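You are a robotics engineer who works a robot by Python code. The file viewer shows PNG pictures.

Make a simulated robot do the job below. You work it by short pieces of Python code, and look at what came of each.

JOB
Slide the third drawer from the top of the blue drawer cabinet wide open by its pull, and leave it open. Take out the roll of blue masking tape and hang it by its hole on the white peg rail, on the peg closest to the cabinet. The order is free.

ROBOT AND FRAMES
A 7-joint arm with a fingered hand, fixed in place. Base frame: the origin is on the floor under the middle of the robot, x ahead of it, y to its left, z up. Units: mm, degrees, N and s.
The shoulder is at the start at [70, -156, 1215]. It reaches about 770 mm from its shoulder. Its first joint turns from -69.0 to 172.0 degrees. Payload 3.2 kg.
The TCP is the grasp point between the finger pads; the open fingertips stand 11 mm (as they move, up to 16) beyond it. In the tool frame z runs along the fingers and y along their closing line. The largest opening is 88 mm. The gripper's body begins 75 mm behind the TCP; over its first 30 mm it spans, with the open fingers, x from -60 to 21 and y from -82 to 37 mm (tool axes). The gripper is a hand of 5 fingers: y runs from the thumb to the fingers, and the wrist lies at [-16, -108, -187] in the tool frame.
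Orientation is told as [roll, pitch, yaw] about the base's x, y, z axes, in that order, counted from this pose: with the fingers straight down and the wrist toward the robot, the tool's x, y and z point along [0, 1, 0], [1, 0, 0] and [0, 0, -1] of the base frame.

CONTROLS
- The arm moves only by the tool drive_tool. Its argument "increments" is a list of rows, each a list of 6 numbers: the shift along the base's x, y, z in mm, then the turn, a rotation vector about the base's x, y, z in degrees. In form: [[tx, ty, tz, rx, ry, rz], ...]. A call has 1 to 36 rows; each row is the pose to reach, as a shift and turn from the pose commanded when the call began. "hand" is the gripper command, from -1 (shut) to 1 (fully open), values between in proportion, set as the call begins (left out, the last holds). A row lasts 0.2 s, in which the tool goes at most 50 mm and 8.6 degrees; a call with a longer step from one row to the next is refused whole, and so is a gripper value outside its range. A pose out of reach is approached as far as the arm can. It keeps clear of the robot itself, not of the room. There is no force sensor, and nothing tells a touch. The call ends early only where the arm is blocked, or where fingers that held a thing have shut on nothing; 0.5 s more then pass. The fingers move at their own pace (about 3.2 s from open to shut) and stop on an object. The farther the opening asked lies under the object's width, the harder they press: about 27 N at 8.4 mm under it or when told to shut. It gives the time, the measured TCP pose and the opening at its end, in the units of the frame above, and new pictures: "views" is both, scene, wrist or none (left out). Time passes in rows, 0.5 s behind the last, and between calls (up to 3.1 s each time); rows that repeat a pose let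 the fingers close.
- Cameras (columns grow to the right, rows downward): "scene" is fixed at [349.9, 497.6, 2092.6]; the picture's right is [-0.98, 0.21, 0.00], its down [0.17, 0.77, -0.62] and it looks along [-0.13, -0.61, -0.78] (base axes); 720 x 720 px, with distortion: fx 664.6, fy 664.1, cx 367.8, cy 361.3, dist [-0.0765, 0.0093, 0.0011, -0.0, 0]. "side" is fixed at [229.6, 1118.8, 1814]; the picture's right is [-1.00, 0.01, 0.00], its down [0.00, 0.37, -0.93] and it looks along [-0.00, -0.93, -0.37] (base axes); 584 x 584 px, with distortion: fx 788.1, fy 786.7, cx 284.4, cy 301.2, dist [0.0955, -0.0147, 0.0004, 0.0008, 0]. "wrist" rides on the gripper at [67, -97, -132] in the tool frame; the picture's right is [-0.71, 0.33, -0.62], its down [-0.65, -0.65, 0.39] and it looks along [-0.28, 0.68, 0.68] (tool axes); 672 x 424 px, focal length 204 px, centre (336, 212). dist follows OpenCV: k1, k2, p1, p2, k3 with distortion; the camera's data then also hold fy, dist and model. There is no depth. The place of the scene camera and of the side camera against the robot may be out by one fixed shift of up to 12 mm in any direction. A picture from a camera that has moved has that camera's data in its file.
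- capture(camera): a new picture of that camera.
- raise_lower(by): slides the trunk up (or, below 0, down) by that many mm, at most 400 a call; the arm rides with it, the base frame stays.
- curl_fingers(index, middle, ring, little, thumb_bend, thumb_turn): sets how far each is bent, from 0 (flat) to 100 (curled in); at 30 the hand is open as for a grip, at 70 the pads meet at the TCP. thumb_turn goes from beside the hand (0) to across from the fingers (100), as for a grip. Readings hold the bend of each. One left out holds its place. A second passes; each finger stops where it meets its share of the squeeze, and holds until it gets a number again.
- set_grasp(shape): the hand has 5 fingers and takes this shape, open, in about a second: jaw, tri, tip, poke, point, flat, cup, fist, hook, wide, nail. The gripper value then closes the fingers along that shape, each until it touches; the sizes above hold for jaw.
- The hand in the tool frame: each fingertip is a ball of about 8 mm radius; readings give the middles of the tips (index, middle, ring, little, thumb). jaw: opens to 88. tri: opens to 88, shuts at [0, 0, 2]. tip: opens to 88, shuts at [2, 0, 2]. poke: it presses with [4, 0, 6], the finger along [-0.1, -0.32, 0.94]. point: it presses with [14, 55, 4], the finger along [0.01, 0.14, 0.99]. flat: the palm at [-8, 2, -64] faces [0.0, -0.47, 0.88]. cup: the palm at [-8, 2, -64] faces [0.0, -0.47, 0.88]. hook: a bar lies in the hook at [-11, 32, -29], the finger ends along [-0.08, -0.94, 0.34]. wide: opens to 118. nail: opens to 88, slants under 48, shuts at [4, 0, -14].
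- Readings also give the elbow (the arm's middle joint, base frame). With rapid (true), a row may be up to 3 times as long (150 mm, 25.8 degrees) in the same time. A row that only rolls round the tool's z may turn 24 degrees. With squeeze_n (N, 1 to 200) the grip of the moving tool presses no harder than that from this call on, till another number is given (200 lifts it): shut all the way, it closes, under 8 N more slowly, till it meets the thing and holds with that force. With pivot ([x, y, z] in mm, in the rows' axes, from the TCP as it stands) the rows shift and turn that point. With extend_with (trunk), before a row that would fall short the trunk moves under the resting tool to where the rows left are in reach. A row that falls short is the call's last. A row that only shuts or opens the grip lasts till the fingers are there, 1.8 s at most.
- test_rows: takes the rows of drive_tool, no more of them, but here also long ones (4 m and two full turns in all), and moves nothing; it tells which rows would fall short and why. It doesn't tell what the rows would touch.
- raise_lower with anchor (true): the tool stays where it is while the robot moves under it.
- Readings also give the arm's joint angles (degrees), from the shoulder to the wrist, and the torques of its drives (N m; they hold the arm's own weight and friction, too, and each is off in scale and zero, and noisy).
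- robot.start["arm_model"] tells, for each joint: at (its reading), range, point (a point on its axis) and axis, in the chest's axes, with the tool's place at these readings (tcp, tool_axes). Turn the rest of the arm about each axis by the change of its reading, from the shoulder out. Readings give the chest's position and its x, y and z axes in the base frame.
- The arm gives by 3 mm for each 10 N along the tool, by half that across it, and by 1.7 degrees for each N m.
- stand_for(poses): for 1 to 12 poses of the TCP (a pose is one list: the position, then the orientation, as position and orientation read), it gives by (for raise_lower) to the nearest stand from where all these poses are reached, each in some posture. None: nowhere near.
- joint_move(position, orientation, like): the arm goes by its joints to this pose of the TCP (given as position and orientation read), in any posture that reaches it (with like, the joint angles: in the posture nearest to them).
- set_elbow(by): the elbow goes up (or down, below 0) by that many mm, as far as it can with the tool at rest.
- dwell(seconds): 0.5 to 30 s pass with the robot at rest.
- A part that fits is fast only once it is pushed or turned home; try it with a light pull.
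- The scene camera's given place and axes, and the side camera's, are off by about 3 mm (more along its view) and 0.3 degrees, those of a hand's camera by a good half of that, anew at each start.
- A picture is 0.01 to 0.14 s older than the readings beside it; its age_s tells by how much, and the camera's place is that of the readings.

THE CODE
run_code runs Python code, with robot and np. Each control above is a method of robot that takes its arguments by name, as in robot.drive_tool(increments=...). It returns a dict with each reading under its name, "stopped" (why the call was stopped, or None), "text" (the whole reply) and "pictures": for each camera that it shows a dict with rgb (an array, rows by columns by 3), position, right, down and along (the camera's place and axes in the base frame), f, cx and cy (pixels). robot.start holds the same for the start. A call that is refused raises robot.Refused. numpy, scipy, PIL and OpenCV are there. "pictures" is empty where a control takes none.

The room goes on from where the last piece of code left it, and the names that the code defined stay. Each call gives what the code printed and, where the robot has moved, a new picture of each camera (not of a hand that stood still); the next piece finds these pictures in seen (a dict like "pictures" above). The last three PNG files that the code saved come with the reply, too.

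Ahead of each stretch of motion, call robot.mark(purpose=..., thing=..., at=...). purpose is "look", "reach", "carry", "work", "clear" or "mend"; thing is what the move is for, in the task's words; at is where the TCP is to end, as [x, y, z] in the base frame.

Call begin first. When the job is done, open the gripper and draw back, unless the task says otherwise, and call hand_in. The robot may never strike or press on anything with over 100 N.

Request:
begin()

```text
The code runs in /workdir/runs/start0.
clock: 0.0
position: [307.6, 126.1, 1467.2]
orientation: [0.1, 0.0, 0.0]
grip_width: 88.1
shape: jaw
bend: [30.0, 30.0, 30.0, 30.0, 30.0, 98.0]
fingertips: [[9.2, 50.0, -0.9], [-9.4, 51.9, 3.0], [-27.7, 50.9, -1.5], [-45.9, 46.8, -19.8], [0.0, -53.0, 1.9]]
joint angles: [159.7, -5.4, 98.1, 45.5, 111.8, 115.2, -121.8]
joint torques: [5.31, 5.52, 1.33, -3.42, -0.63, -0.43, -0.04]
elbow: [152.1, -105.0, 1446.0]
trunk travel left (down, up): [-840.0, 0.0]
chest position: [0.5, -0.7, 1214.0]
chest axes: [[1.0, 0.0, -0.0001], [0.0, 1.0, 0.0002], [0.0001, -0.0002, 1.0]]
at 0 s; pictures: scene, wrist, side
```

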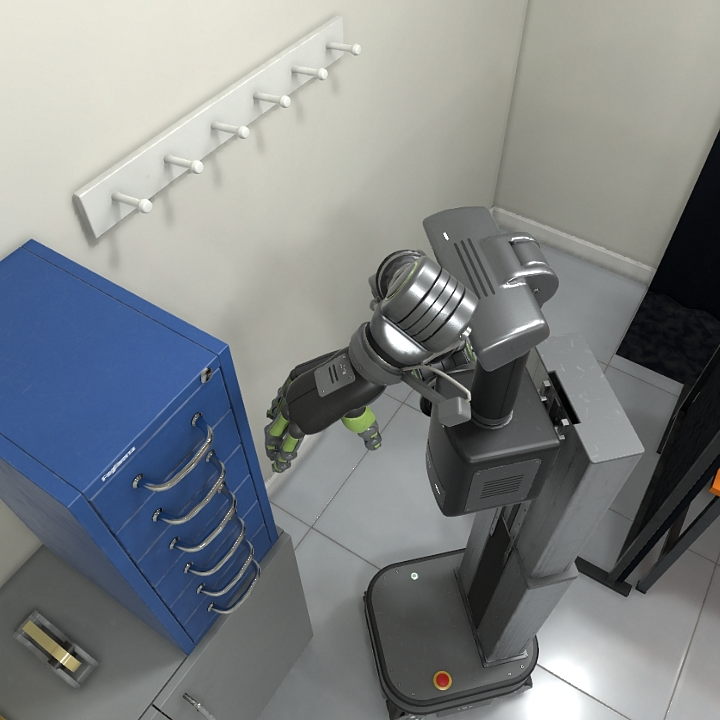

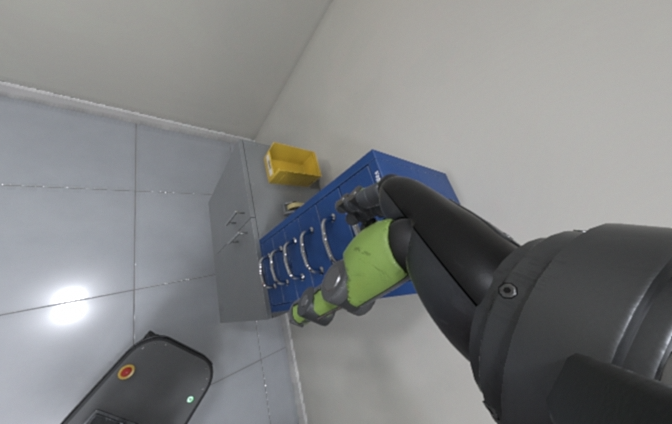

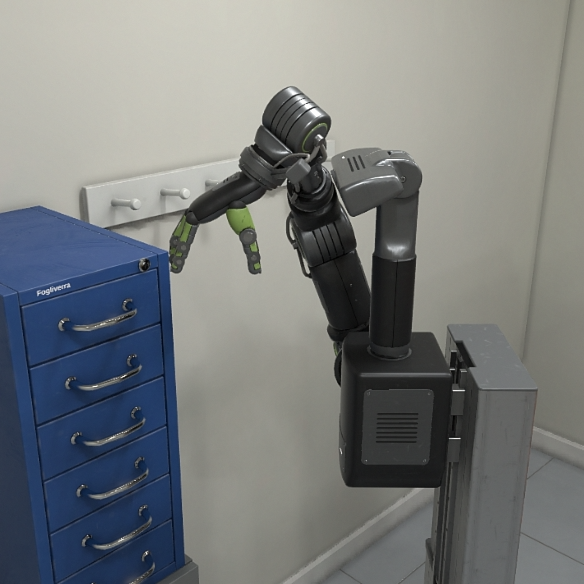

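```python
import numpy as np, cv2, json
from PIL import Image
S=robot.start
print(S.keys())
print(S['arm_model'])
for k,p in S['pictures'].items():
    print(k,{a:(b if a!='rgb' else b.shape) for a,b in p.items()})
    Image.fromarray(p['rgb']).save(f'{k}0.png')
def crop(p,box,sc,name):
    im=Image.fromarray(p['rgb']).crop(box); im=im.resize((im.width*sc,im.height*sc),Image.BICUBIC); im.save(name)
crop(S['pictures']['scene'],(60,330,310,680),4,'a.png')
crop(S['pictures']['side'],(0,230,220,584),4,'b.png')
```

```text
dict_keys(['stopped', 'text', 'clock', 'position', 'orientation', 'grip_width', 'shape', 'bend', 'fingertips', 'joint angles', 'joint torques', 'elbow', 'trunk travel left (down, up)', 'chest position', 'chest axes', 'pictures', 'arm_model'])
{'at': [159.68, -5.39, 98.08, 45.46, 111.79, 115.16, -121.81], 'range': [[-66.0, 170.0], [-23.0, 147.0], [-147.0, 147.0], [2.0, 144.0], [-164.0, 164.0], [-115.0, 115.0], [-172.0, 172.0]], 'point': [[69.9, -89.8, 0.3], [69.9, -155.4, 0.3], [95.6, -148.4, 69.9], [151.1, -104.3, 231.2], [173.4, -47.4, 311.4], [199.2, 110.7, 440.4], [232.3, 110.7, 396.5]], 'axis': [[0.0, -1.0, 0.0002], [0.9378, -0.0001, -0.3471], [0.3456, 0.0942, 0.9336], [-0.9239, -0.1398, 0.3561], [0.1254, 0.7686, 0.6273], [-0.6785, 0.5277, -0.511], [0.6018, 0.0004, -0.7987]], 'slides': [False, False, False, False, False, False, False], 'tcp': [307.0, 127.0, 253.7], 'tool_axes': [[0.0003, 1.0, 0.0007], [1.0, -0.0003, -0.0001], [-0.0001, 0.0007, -1.0]]}
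scene {'position': array([ 349.9,  497.6, 2092.6]), 'right': array([-0.9766,  0.2149,  0.    ]), 'down': array([ 0.1685,  0.7656, -0.6208]), 'along': array([-0.1334, -0.6063, -0.784 ]), 'f': 664.6, 'cx': 367.8, 'cy': 361.3, 'fy': 664.1, 'dist': array([-0.0765,  0.0093,  0.0011, -0.    ,  0.    ]), 'model': 'radial', 'age_s': 0.096, 'rgb': (720, 720, 3)}
wrist {'position': array([ 210. ,  193.6, 1600.1]), 'right': array([ 0.3306, -0.7088,  0.6231]), 'down': array([-0.6536, -0.6483, -0.3906]), 'along': array([ 0.6808, -0.2781, -0.6776]), 'f': 203.6, 'cx': 336.0, 'cy': 212.0, 'age_s': 0.105, 'rgb': (424, 672, 3)}
side {'position': array([ 229.6, 1118.8, 1814. ]), 'right': array([-1.    ,  0.0052,  0.    ]), 'down': array([ 0.0019,  0.3704, -0.9289]), 'along': array([-0.0048, -0.9288, -0.3704]), 'f': 788.1, 'cx': 284.4, 'cy': 301.2, 'fy': 786.7, 'dist': array([ 0.0955, -0.0147,  0.0004,  0.0008,  0.    ]), 'model': 'radial', 'age_s': 0.098, 'rgb': (584, 584, 3)}
at 0 s; pictures: side0.png, a.png, b.png
```

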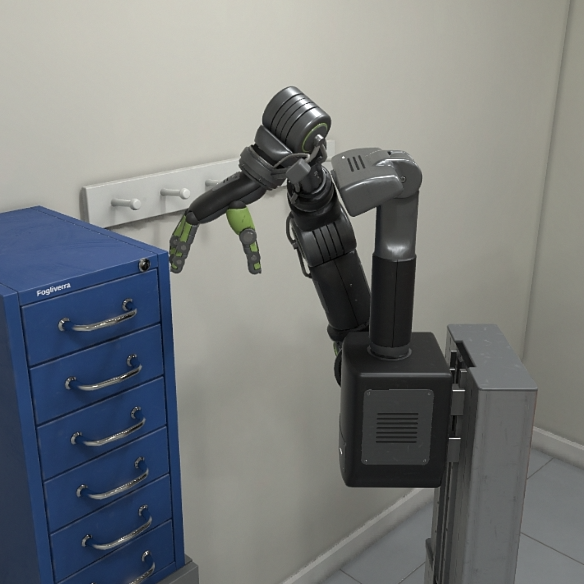

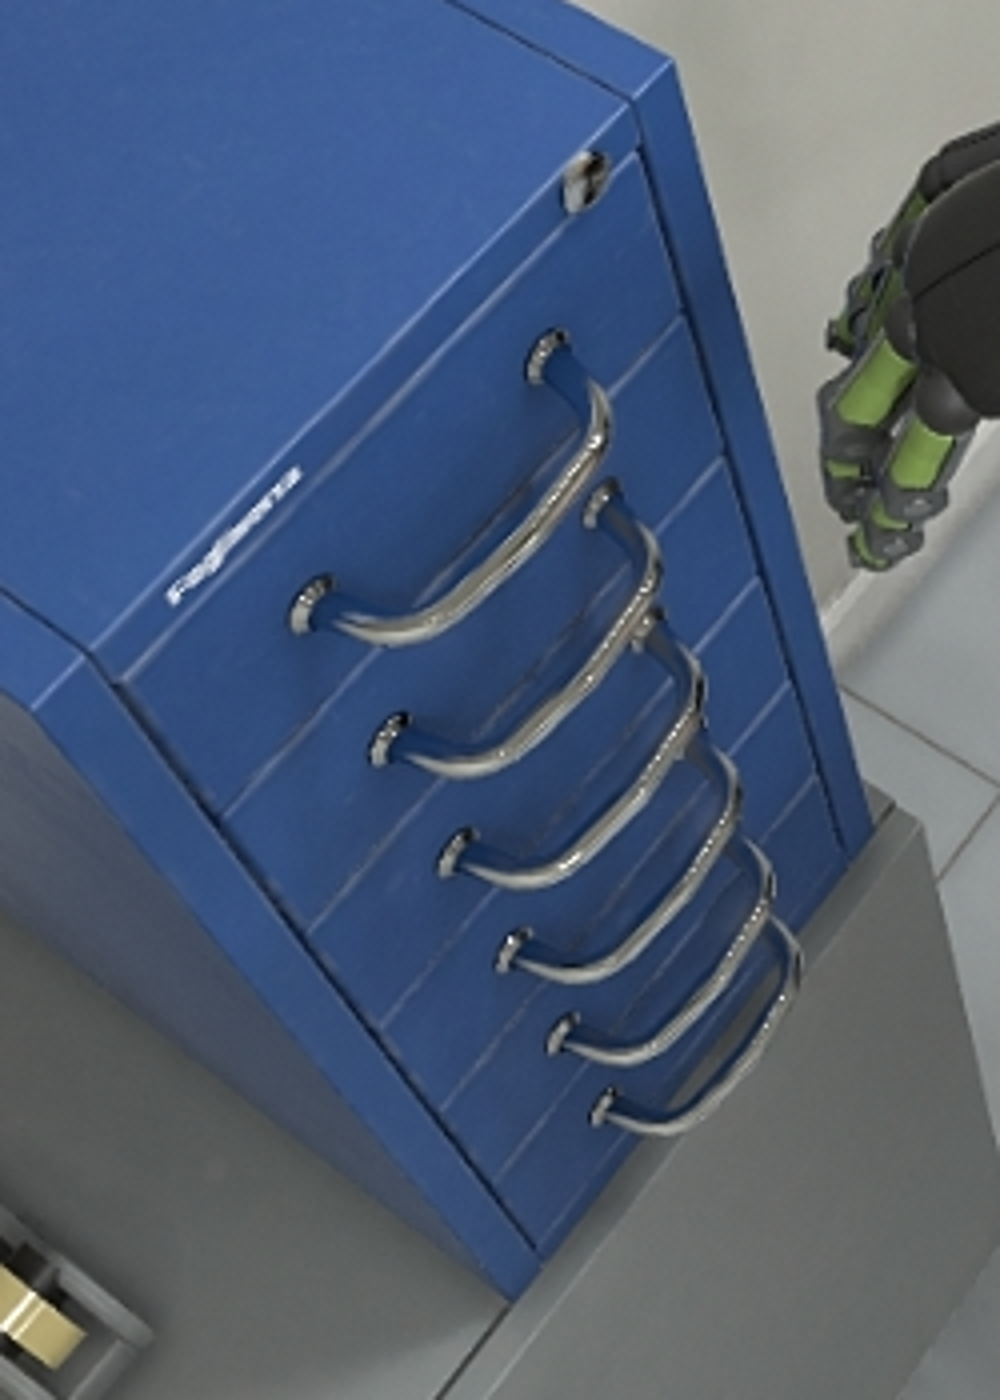

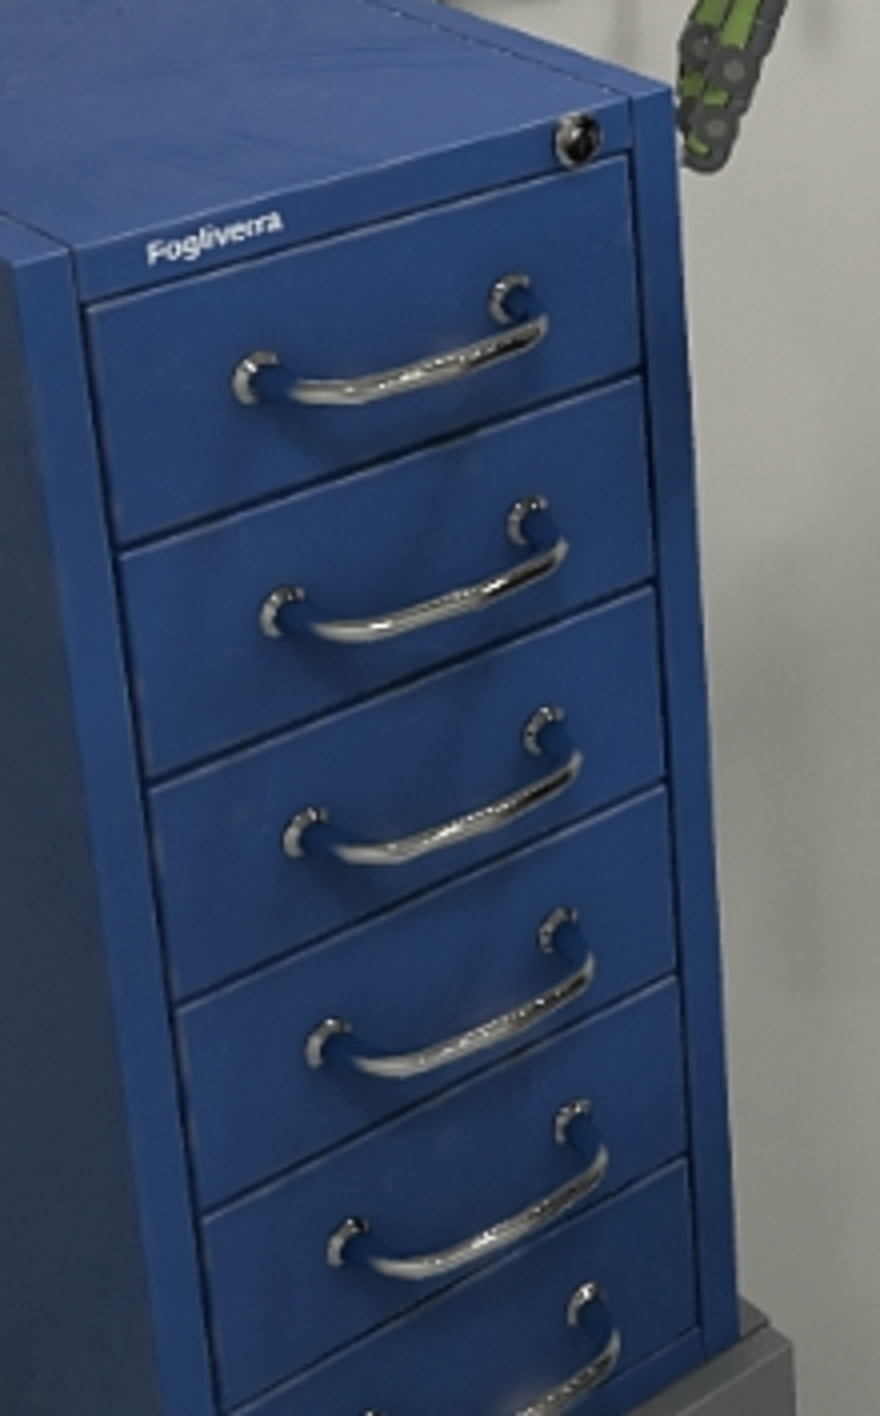

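```python
from scipy.spatial.transform import Rotation as Rot
np.set_printoptions(precision=1,suppress=True)
def KD(p):
    K=np.array([[p['f'],0,p['cx']],[0,p.get('fy',p['f']),p['cy']],[0,0,1.]]); D=np.array(p.get('dist',np.zeros(5)),float); return K,D
def Rc(p): return np.array([p['right'],p['down'],p['along']],float)
def ray(p,uv):
    K,D=KD(p); n=cv2.undistortPoints(np.array([[uv]],float),K,D)[0,0]
    d=Rc(p).T@np.array([n[0],n[1],1]); return np.array(p['position'],float),d/np.linalg.norm(d)
def proj(p,X):
    K,D=KD(p); X=np.atleast_2d(np.array(X,float)); Xc=(X-p['position'])@Rc(p).T
    return cv2.projectPoints(Xc,np.zeros(3),np.zeros(3),K,D)[0][:,0]
def tri(*obs):
    A=np.zeros((3,3));b=np.zeros(3);R=[ray(p,uv) for p,uv in obs]
    for o,d in R:
        M=np.eye(3)-np.outer(d,d);A+=M;b+=M@o
    X=np.linalg.solve(A,b); return X,[round(float(np.linalg.norm(np.cross(X-o,d))),1) for o,d in R]
def onz(p,uv,z):
    o,d=ray(p,uv); return o+d*(z-o[2])/d[2]
P0=S['pictures']; sc=P0['scene']; sd=P0['side']; wr=P0['wrist']
A=lambda x,y:(60+(x+.5)/4-.5,330+(y+.5)/4-.5)
B=lambda x,y:((x+.5)/4-.5,230+(y+.5)/4-.5)
feat={'topR':((672,57),(670,92)),'topL':((36,708),(15,265)),'lock':((586,182),(578,140)),
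'h1L':((314,603),(257,378)),'h1R':((547,357),(511,299)),
'h2L':((390,738),(283,611)),'h2R':((602,504),(529,521)),
'h3L':((458,852),(306,832)),'h3R':((646,630),(545,730)),
'h4L':((515,949),(329,1043)),'h5L':((563,1034),(349,1242)),
'd1TL':((122,684),(87,309)),'d1TR':((637,152),(628,155)),
'd2TL':((222,820),(119,552)),'d2TR':((682,315),(641,375)),
'd3TL':((308,935),(148,790)),'d3TR':((724,455),(653,585)),
'd4TL':((380,1028),(176,1010)),'d4TR':((757,577),(665,785)),
'botR':((872,835),(740,1340))}
F={}
for k,(a,b) in feat.items():
    X,e=tri((sc,A(*a)),(sd,B(*b)));F[k]=X;print(k,X,e,proj(wr,X))
crop(sc,(60,0,380,260),4,'a.png')
crop(sd,(60,120,360,290),4,'b.png')
crop(wr,(220,130,470,340),5,'c.png')
```

```text
topR [ 411.7  -95.5 1414.8] [1.0, 1.0] [[428.6 287.9]]
topL [ 606.8  107.5 1419.4] [0.1, 0.1] [[374.9 147. ]]
lock [ 443.3  -54.2 1408.5] [0.1, 0.1] [[412.  259.2]]
h1L [ 547.1   49.3 1351.9] [0.2, 0.2] [[363.5 198.1]]
h1R [ 469.   -28.8 1351.5] [0.1, 0.1] [[380.3 248. ]]
h2L [ 547.1   49.8 1256.3] [0.0, 0.0] [[335.7 214.9]]
h2R [ 468.7  -28.5 1255.3] [0.2, 0.2] [[348.1 259.3]]
h3L [ 546.5   50.6 1160.7] [0.5, 0.5] [[314.  227.9]]
h3R [ 469.   -27.7 1160. ] [0.3, 0.3] [[323.9 267.5]]
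h4L [ 546.2   50.6 1064. ] [0.4, 0.4] [[296.8 238.5]]
h5L [546.   51.8 969.2] [0.2, 0.2] [[282.9 246.8]]
d1TL [ 590.6   91.6 1396.7] [0.3, 0.3] [[370.2 162.6]]
d1TR [ 427.5  -73.8 1395.4] [0.1, 0.1] [[411.5 274.6]]
d2TL [ 590.1   92.5 1302.8] [0.1, 0.1] [[341.  184.2]]
d2TR [ 428.   -73.6 1299.6] [0.0, 0.0] [[371.5 282.7]]
d3TL [ 590.3   92.  1204.6] [0.3, 0.3] [[318.1 201.7]]
d3TR [ 427.9  -73.1 1203.4] [0.5, 0.5] [[341.7 288.8]]
d4TL [ 590.3   90.6 1107.9] [0.6, 0.6] [[300.6 215.4]]
d4TR [ 428.3  -72.5 1107. ] [0.0, 0.0] [[319.  293.3]]
botR [410.9 -87.2 800.9] [0.4, 0.4] [[273.4 309.7]]
at 0 s; pictures: a.png, b.png, c.png
```

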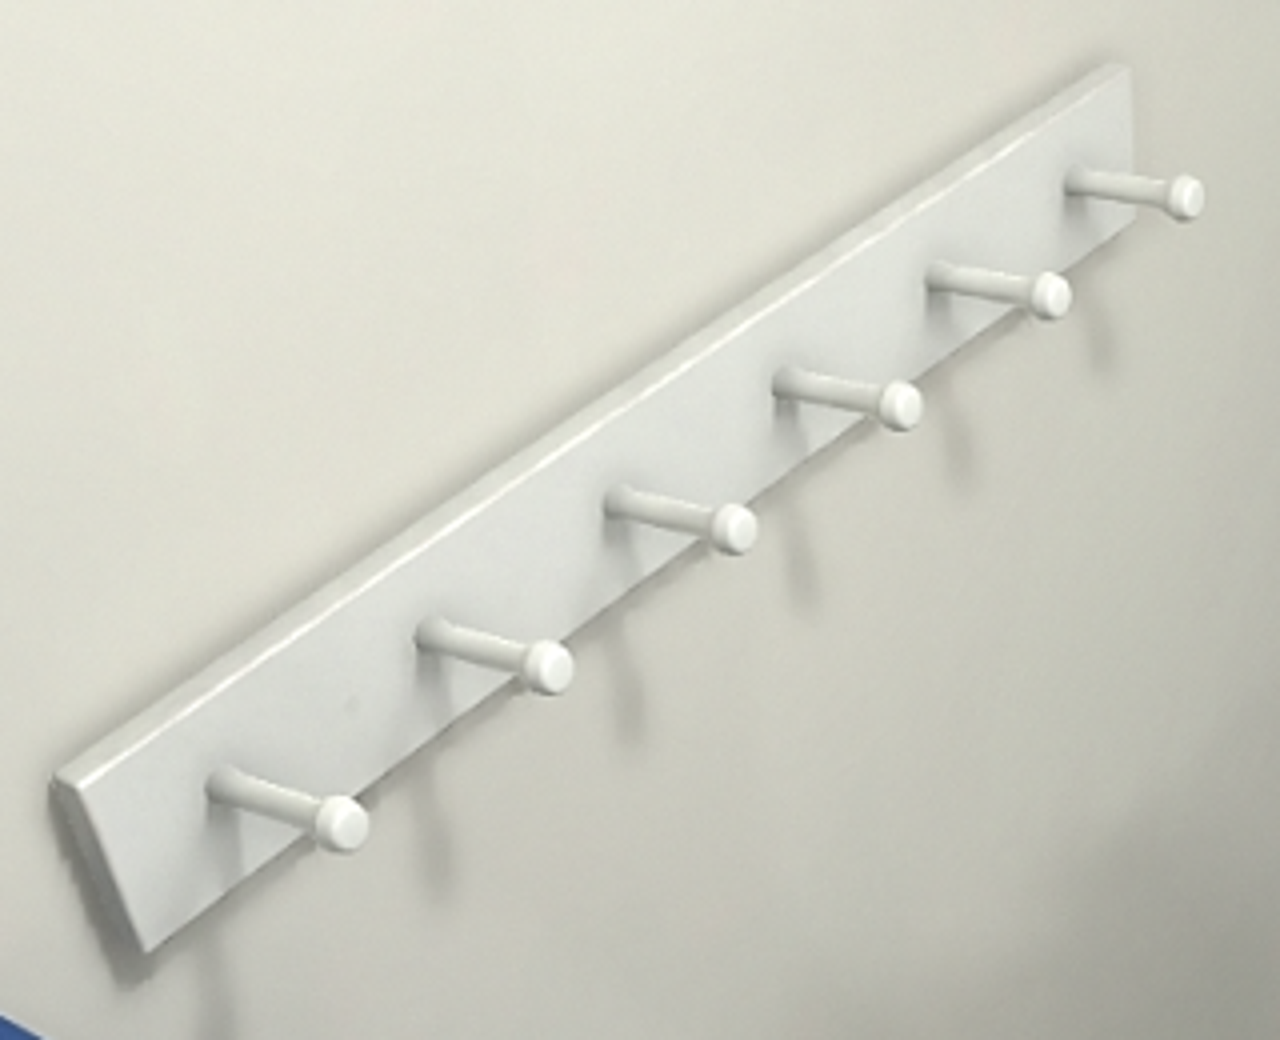

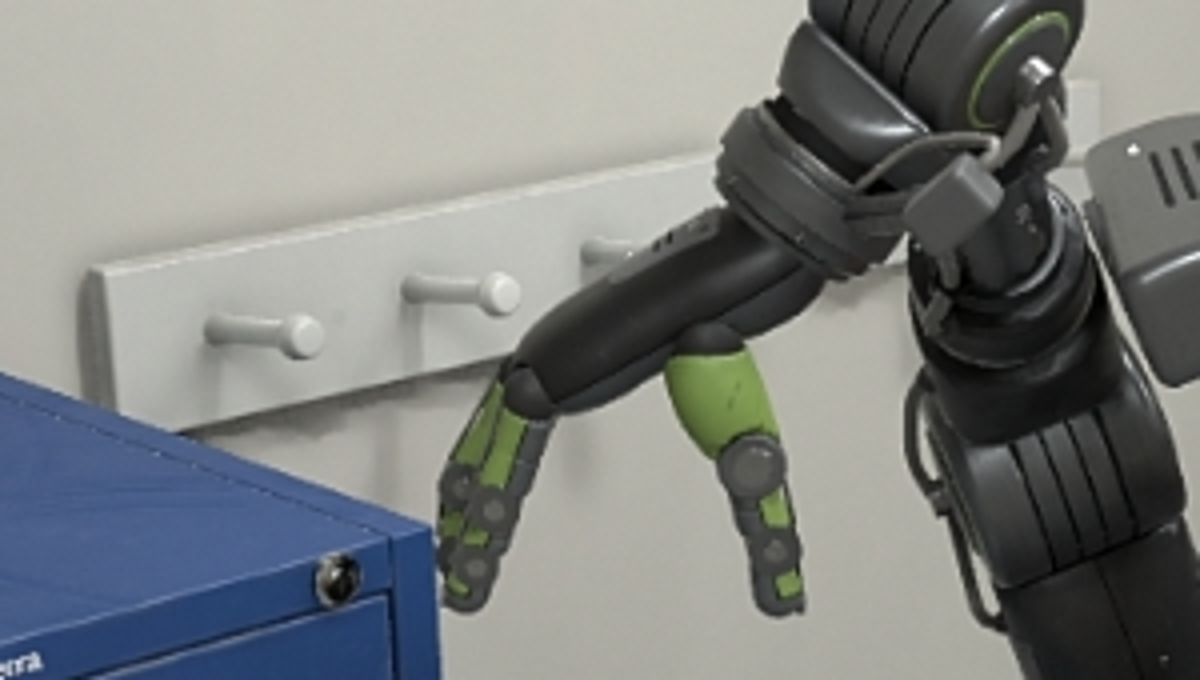

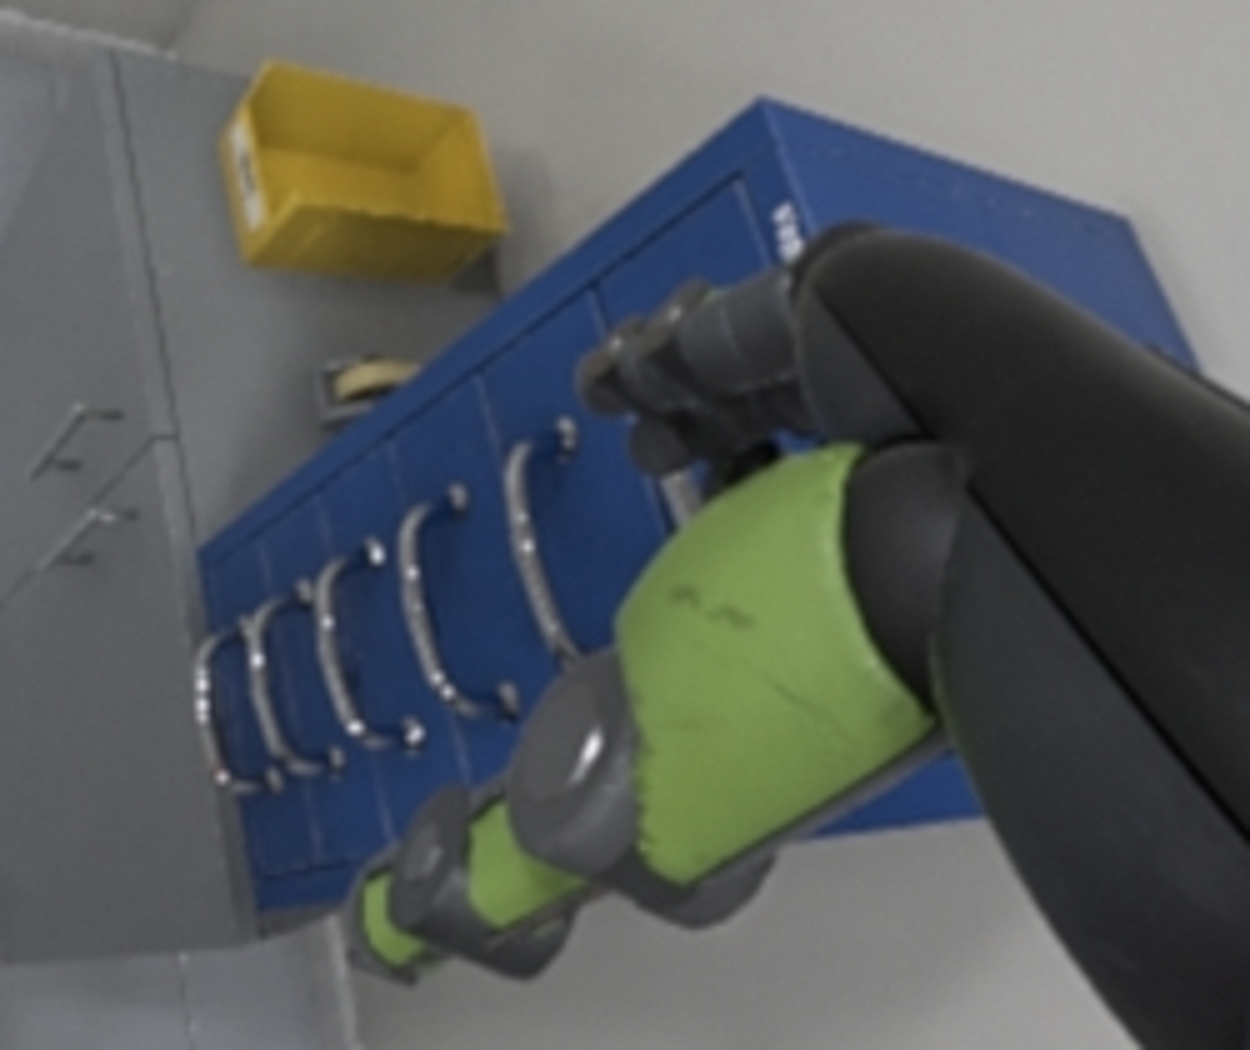

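```python
R0=np.array([[0,1,0],[1,0,0],[0,0,-1.]]).T
def Rtool(o): return Rot.from_euler('xyz',o,degrees=True).as_matrix()@R0
def ori(R): return Rot.from_matrix(R@R0.T).as_euler('xyz',degrees=True)
def tips(r): return np.array(r['position'])+np.array(r['fingertips'])@Rtool(r['orientation']).T
from PIL import ImageDraw
def over(p,box,s,name,pts=(),circ=(),lines=()):
    im=Image.fromarray(p['rgb']).crop(box); im=im.resize((im.width*s,im.height*s),Image.BICUBIC); d=ImageDraw.Draw(im)
    T=lambda uv:((uv[0]-box[0]+.5)*s-.5,(uv[1]-box[1]+.5)*s-.5)
    for X in pts:
        u,v=T(proj(p,X)[0]); d.ellipse((u-2,v-2,u+2,v+2),fill='red')
    for X,r in circ:
        u,v=T(proj(p,X)[0]); q=r*p['f']*s/((np.array(X)-p['position'])@p['along']); d.ellipse((u-q,v-q,u+q,v+q),outline='red')
    for L in lines:
        d.line([T(q) for q in proj(p,L)],fill='red')
    im.save(name)
T0=tips(S);print(T0)
over(sc,(250,380,400,490),8,'a.png',T0,[(t,8) for t in T0])
over(sd,(155,200,285,290),8,'b.png',T0,[(t,8) for t in T0])
over(wr,(270,170,420,340),6,'c.png',T0,[(t,8) for t in T0])
A=lambda x,y:(60+(x+.5)/4-.5,(y+.5)/4-.5)
B=lambda x,y:(60+(x+.5)/4-.5,120+(y+.5)/4-.5)
for k,(a,b) in {'p1tip':((347,826),(308,337)),'p1base':((222,785),(217,329)),'p2tip':((553,669),(505,294)),'p2base':((430,634),(413,289)),'railTL':((79,786),(103,274)),'railTR':((1130,67),(1099,82))}.items():
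    X,e=tri((sc,A(*a)),(sd,B(*b)));F[k]=X;print(k,X,e)
```

```text
[[ 357.6  135.3 1468.1]
 [ 359.5  116.7 1464.2]
 [ 358.5   98.4 1468.7]
 [ 354.4   80.2 1486.9]
 [ 254.6  126.1 1465.3]]
p1tip [ 517.7 -426.6 1408.4] [0.2, 0.2]
p1base [ 573.6 -481.3 1398.2] [0.5, 0.5]
p2tip [ 429.1 -516.4 1408.4] [0.0, 0.0]
p2base [ 484.7 -573.  1397.1] [1.2, 1.2]
railTL [ 618.8 -440.7 1436.7] [0.6, 0.6]
railTR [  85.5 -976.  1437. ] [1.7, 1.7]
at 0 s; pictures: a.png, b.png, c.png
```

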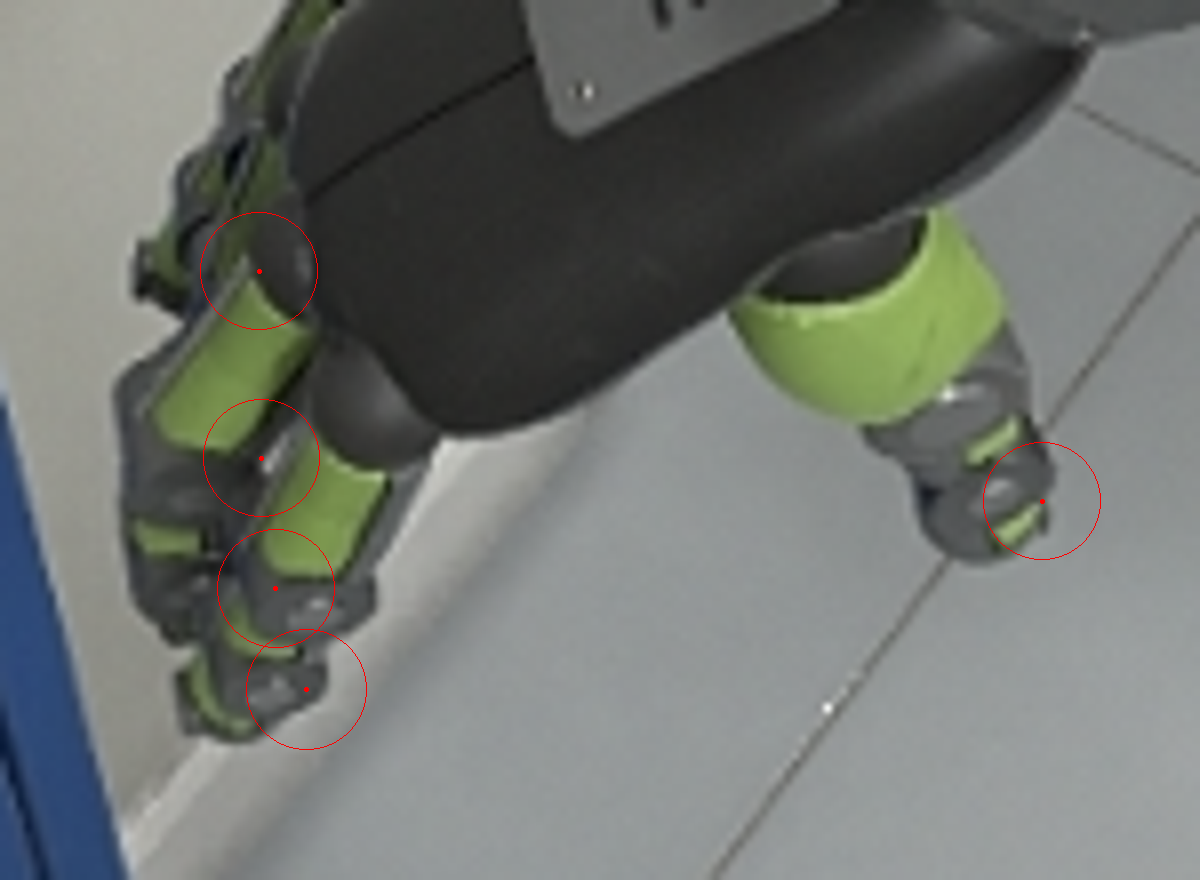

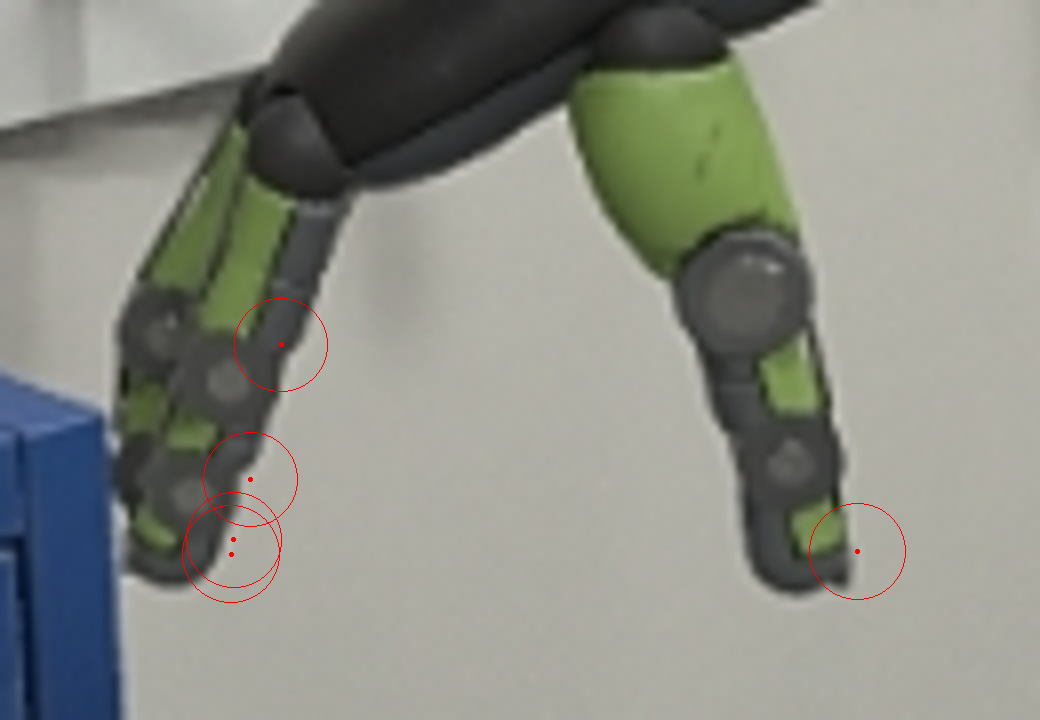

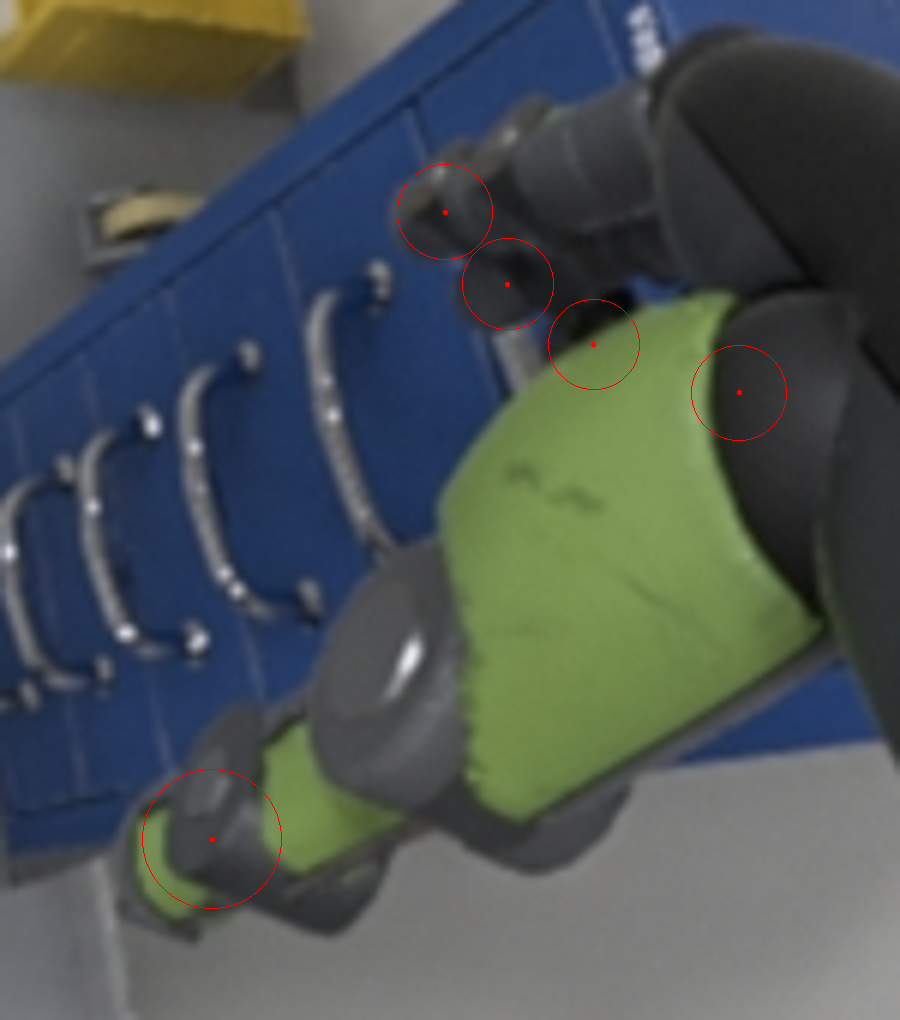

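```python
def C(box,s): return lambda x,y:(box[0]+(x+.5)/s-.5,box[1]+(y+.5)/s-.5)
A=C((250,380),8);B=C((155,200),8)
th,e=tri((sc,A(980,503)),(sd,B(796,547)));print(th-T0[4],e)
ix,e=tri((sc,A(243,684)),(sd,B(171,541)));print(ix-T0[0],e)
W=C((220,130),5)
for k,uv in {'topL':(763,98),'d1TL':(738,175),'h2L':(565,436),'h3L':(457,498),'h3R':(507,700),'h4L':(375,551)}.items():
    o,d=ray(wr,W(*uv)); v=F[k]-o; print(k,v-d*(v@d), (v-[9.5,-1,1])-d*((v-[9.5,-1,1])@d))
```

```text
[ 9.4 -0.9  0.6] [0.9, 0.9]
[ 9.1 -1.2  2. ] [0.9, 0.9]
topL [ 2.8 -0.6  6.1] [ 0.5 -1.2  1.7]
d1TL [ 3.2 -1.3  6.4] [ 0.4 -2.1  1.7]
h2L [ 5.7 -2.4  6.4] [ 0.  -3.1  1.3]
h3L [ 5.8 -4.   5.6] [-0.8 -4.2  0.7]
h3R [ 7.2 -2.7  5.4] [-0.6 -3.2  1.2]
h4L [ 5.8 -2.8  4.3] [-1.6 -2.7 -0.2]
at 0 s; pictures: none, as the robot has not moved
```

```python
SH=np.array([9.3,-1.5,1.5])
def fix(p):
    q=dict(p); q['position']=np.array(p['position'],float)-SH; return q
sc=fix(P0['scene']); sd=fix(P0['side'])
G={k:v-SH for k,v in F.items()}
d=sum(G[f'd{i}TL']-G[f'd{i}TR'] for i in range(1,5)); ang=np.degrees(np.arctan2(d[1],d[0])); print(ang, d/4)
d=G['railTL']-G['railTR']; print(np.degrees(np.arctan2(d[1],d[0])))
ang=45.3
U=np.array([np.cos(np.radians(ang)),np.sin(np.radians(ang)),0]); N=np.array([-U[1],U[0],0]); Z=np.array([0,0,1.])
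O=(G['d3TL']+G['d3TR']+G['d4TL']+G['d4TR'])/4; O[2]=0; print(O)
M=np.array([U,N,Z])
cab=lambda X:(np.array(X)-O)@M.T
base=lambda c:O+np.array(c,float)@M
for k in G: print(k,cab(G[k]))
print('back',cab(onz(sc,(31,239),1416)))
A=C((60,330),4)
for uv in [(340,615),(365,630),(395,633),(425,623),(470,588),(520,535),(565,487),(595,445),(600,415),(585,388)]:
    print(cab(onz(sc,A(*uv),1350.2)))
crop(sc,(120,400,270,580),7,'a.png')
crop(sd,(55,345,160,455),9,'b.png')
```

```text
45.44377679730617 [162.4 164.9   1.6]
45.10854146582283
[499.9  10.8   0. ]
topR [-143.    -4.4 1413.3]
topL [ 138.5   -0.3 1417.9]
lock [ -91.4    2.2 1407. ]
h1L [  55.1    1.2 1350.4]
h1R [ -55.3    1.7 1350. ]
h2L [  55.5    1.5 1254.8]
h2R [ -55.3    2.2 1253.8]
h3L [  55.7    2.6 1159.2]
h3R [ -54.5    2.6 1158.5]
h4L [  55.4    2.8 1062.5]
h5L [ 56.1   3.7 967.7]
d1TL [ 115.8    0.  1395.2]
d1TR [-116.5   -0.4 1393.9]
d2TL [ 116.1    1.1 1301.3]
d2TR [-116.    -0.6 1298.1]
d3TL [ 115.9    0.5 1203.1]
d3TR [-115.7   -0.1 1201.9]
d4TL [ 114.8   -0.4 1106.4]
d4TR [-115.    -0.  1105.5]
botR [-137.7    2.   799.4]
p1tip [-303.8 -312.7 1406.9]
p1base [-303.4 -390.8 1396.7]
p2tip [-429.9 -312.8 1406.9]
p2base [-431.1 -392.1 1395.6]
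railTL [-242.7 -394.4 1435.2]
railTR [-998.3 -391.9 1435.5]
back [-142.4 -403.  1416. ]
[  53.5   11.1 1350.2]
[  53.1   21.4 1350.2]
[  48.7   30.1 1350.2]
[  41.    35.7 1350.2]
[  24.    39.3 1350.2]
[   1.    39.9 1350.2]
[ -20.3   40.4 1350.2]
[ -37.7   38.2 1350.2]
[ -47.5   32.  1350.2]
[ -52.8   20.9 1350.2]
at 0 s; pictures: a.png, b.png
```

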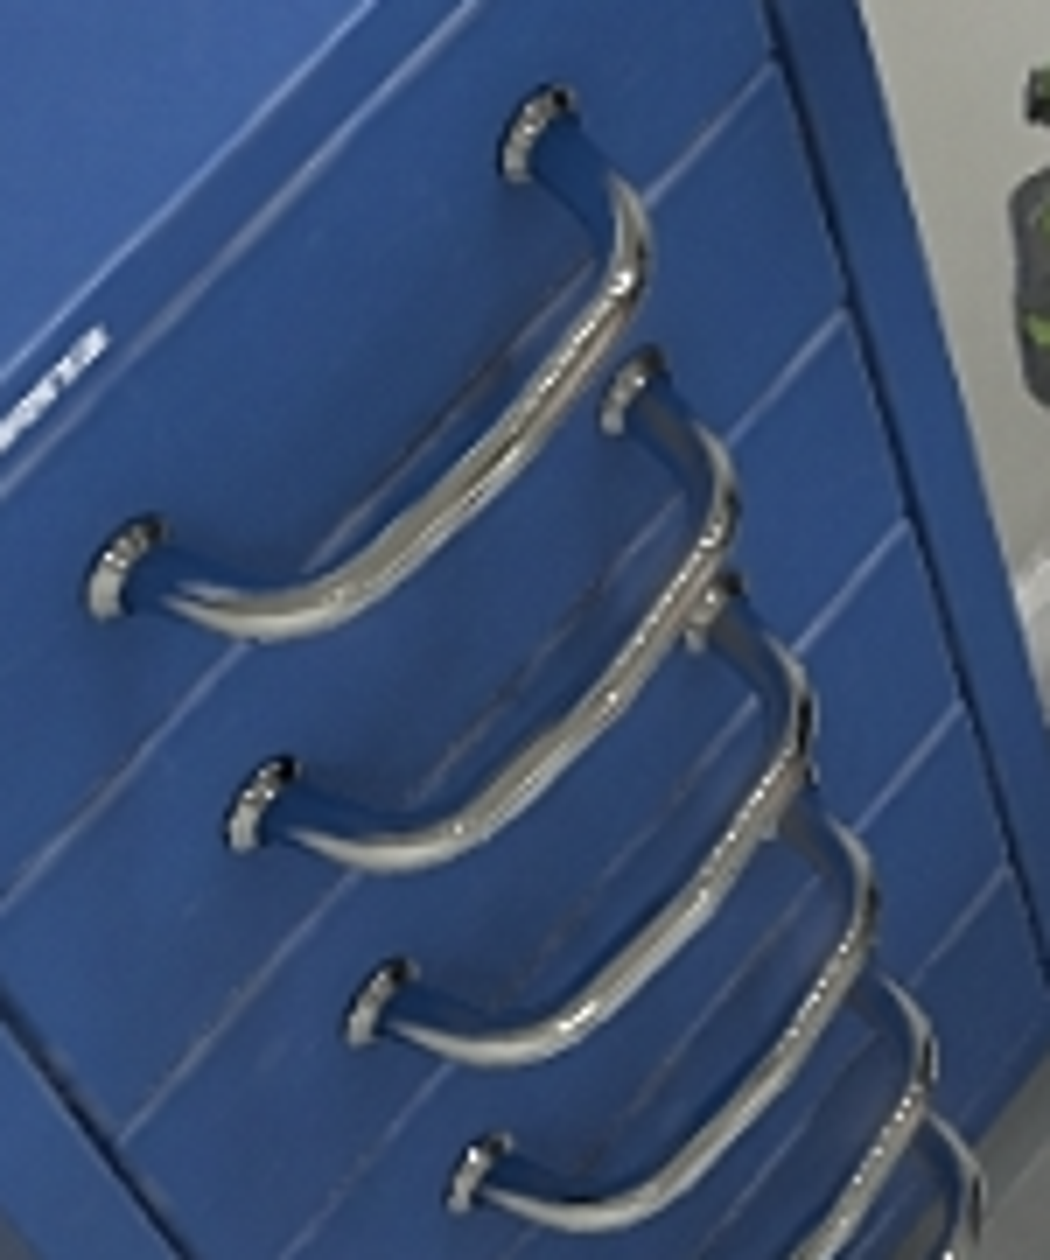

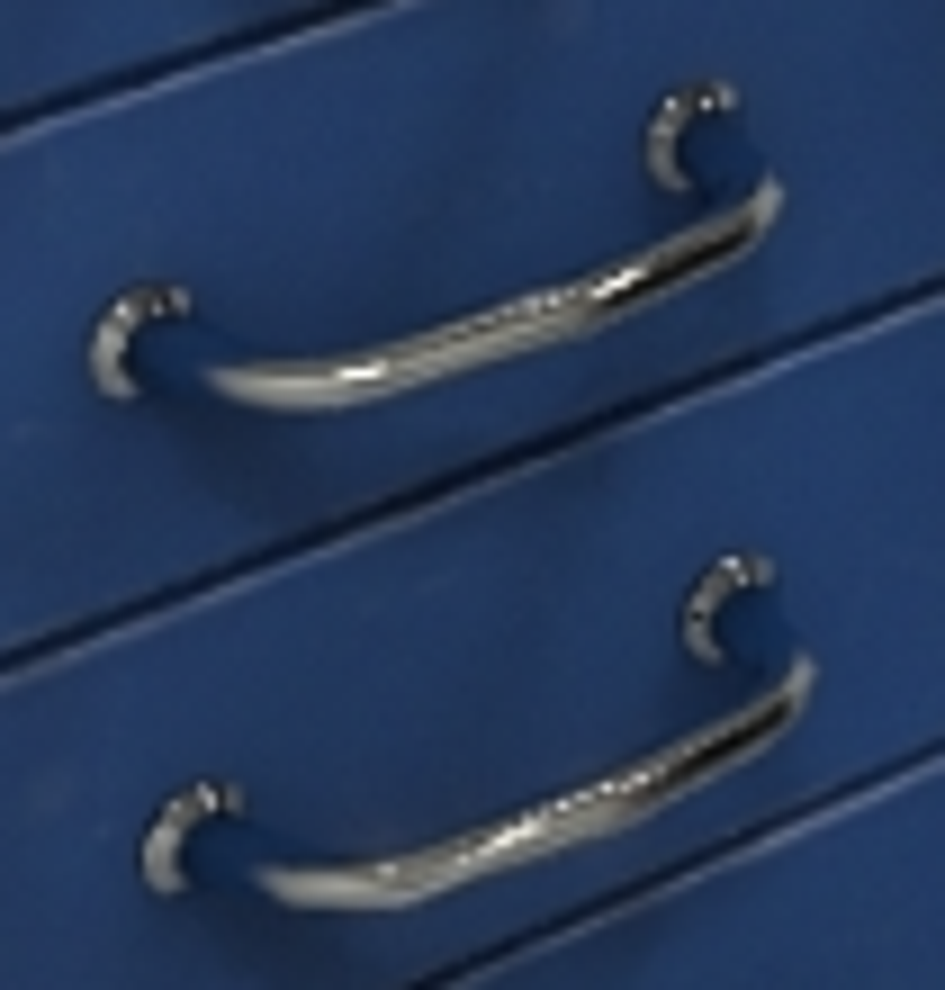

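```python
AM=S['arm_model']; q0=np.array(AM['at']); LIM=np.array(AM['range']); PT=np.array(AM['point']); AX=np.array(AM['axis']); AX/=np.linalg.norm(AX,axis=1)[:,None]
TCP0=np.array(AM['tcp']); TA0=np.array(AM['tool_axes']).T
def rotm(a,t):
    K=np.array([[0,-a[2],a[1]],[a[2],0,-a[0]],[-a[1],a[0],0]]); return np.eye(3)+np.sin(t)*K+(1-np.cos(t))*K@K
def fk(q,cz=1214.):
    R=np.eye(3);t=np.zeros(3);pts=[];axs=[];c=np.array([.5,-.7,cz])
    for i in range(7):
        pts.append(R@PT[i]+t+c);axs.append(R@AX[i])
        Ri=rotm(AX[i],np.radians(q[i]-q0[i])); t=t+R@(PT[i]-Ri@PT[i]); R=R@Ri
    return R@TCP0+t+c,R@TA0,np.array(pts),np.array(axs)
print((PT-TCP0)@TA0, AX@TA0*100)
# robot body
for k,(a,b) in {'chest_front_left_bot':((441,514),(345,486)),'chest_back_left_top':((560,439),(452,378)),'headfront':((423,222),(333,157)),'headL':((480,367),(352,215))}.items():
    print(k,*tri((sc,a),(sd,b)))
from scipy.optimize import least_squares
def ik(p,R,qi,cz=1214.,w=0.02):
    def f(q):
        P,RR,_,_=fk(q,cz); return np.r_[P-p,Rot.from_matrix(RR@R.T).as_rotvec()*300,w*(q-qi)]
    r=least_squares(f,np.clip(qi,LIM[:,0]+.1,LIM[:,1]-.1),bounds=(LIM[:,0],LIM[:,1]),max_nfev=60)
    return r.x,np.linalg.norm(r.fun[:6])
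def Rpull(tilt,yaw=0,roll=0):
    # tilt 0: tool z down, y toward cabinet; tilt 90: z toward cabinet, y up
    R=np.array([U,-N,-Z]).T
    return rotm(Z,np.radians(yaw))@rotm(-N,np.radians(roll))@rotm(U,np.radians(-tilt))@R
print(Rpull(90).T, np.linalg.det(Rpull(0)))
for tilt in (0,20,35,50,70):
  for yaw in (0,15,30):
    out=[]
    for n in (40,140,240,320,380):
        r=robot.stand_for(poses=[list(base([0,n,1159]))+list(ori(Rpull(tilt,yaw)))])
        out.append(r.get('by'))
    print(tilt,yaw,out)
print(r)
```

```text
[[-217.  -237.   253.3]
 [-282.6 -237.   253.2]
 [-275.6 -211.3  183.6]
 [-231.4 -155.8   22.4]
 [-174.4 -133.6  -57.8]
 [ -16.2 -107.8 -186.7]
 [ -16.2  -74.7 -142.8]] [[-100.     0.    -0.1]
 [  -0.    93.8   34.7]
 [   9.5   34.5  -93.4]
 [ -14.   -92.4  -35.6]
 [  76.9   12.5  -62.7]
 [  52.7  -67.9   51.1]
 [   0.    60.2   79.9]]
chest_front_left_bot [ 117.3   51.  1066.7] [0.4, 0.4]
chest_back_left_top [ -38.2   64.4 1268.4] [3.0, 3.0]
headfront [ 138.8 -104.2 1565.7] [0.4, 0.4]
headL [ 126.4   96.5 1527.7] [2.0, 2.0]
[[ 0.7  0.7  0. ]
 [ 0.  -0.   1. ]
 [ 0.7 -0.7 -0. ]] 1.0
0 0 [0.0, 0.0, None, None, None]
0 15 [0.0, 0.0, 0.0, None, None]
0 30 [0.0, 0.0, 0.0, -100.0, None]
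20 0 [0.0, -100.0, None, None, None]
20 15 [0.0, 0.0, None, None, None]
20 30 [0.0, 0.0, 0.0, None, None]
35 0 [0.0, None, None, None, None]
35 15 [0.0, -100.0, None, None, None]
35 30 [0.0, 0.0, -100.0, None, None]
50 0 [-100.0, None, None, None, None]
50 15 [0.0, -100.0, None, None, None]
50 30 [0.0, -100.0, -200.0, None, None]
70 0 [0.0, None, None, None, None]
70 15 [0.0, 0.0, None, None, None]
70 30 [0.0, 0.0, -200.0, None, None]
{'stopped': None, 'text': 'by: None', 'by': None, 'pictures': {}}
at 0 s; pictures: scene, wrist, side
```

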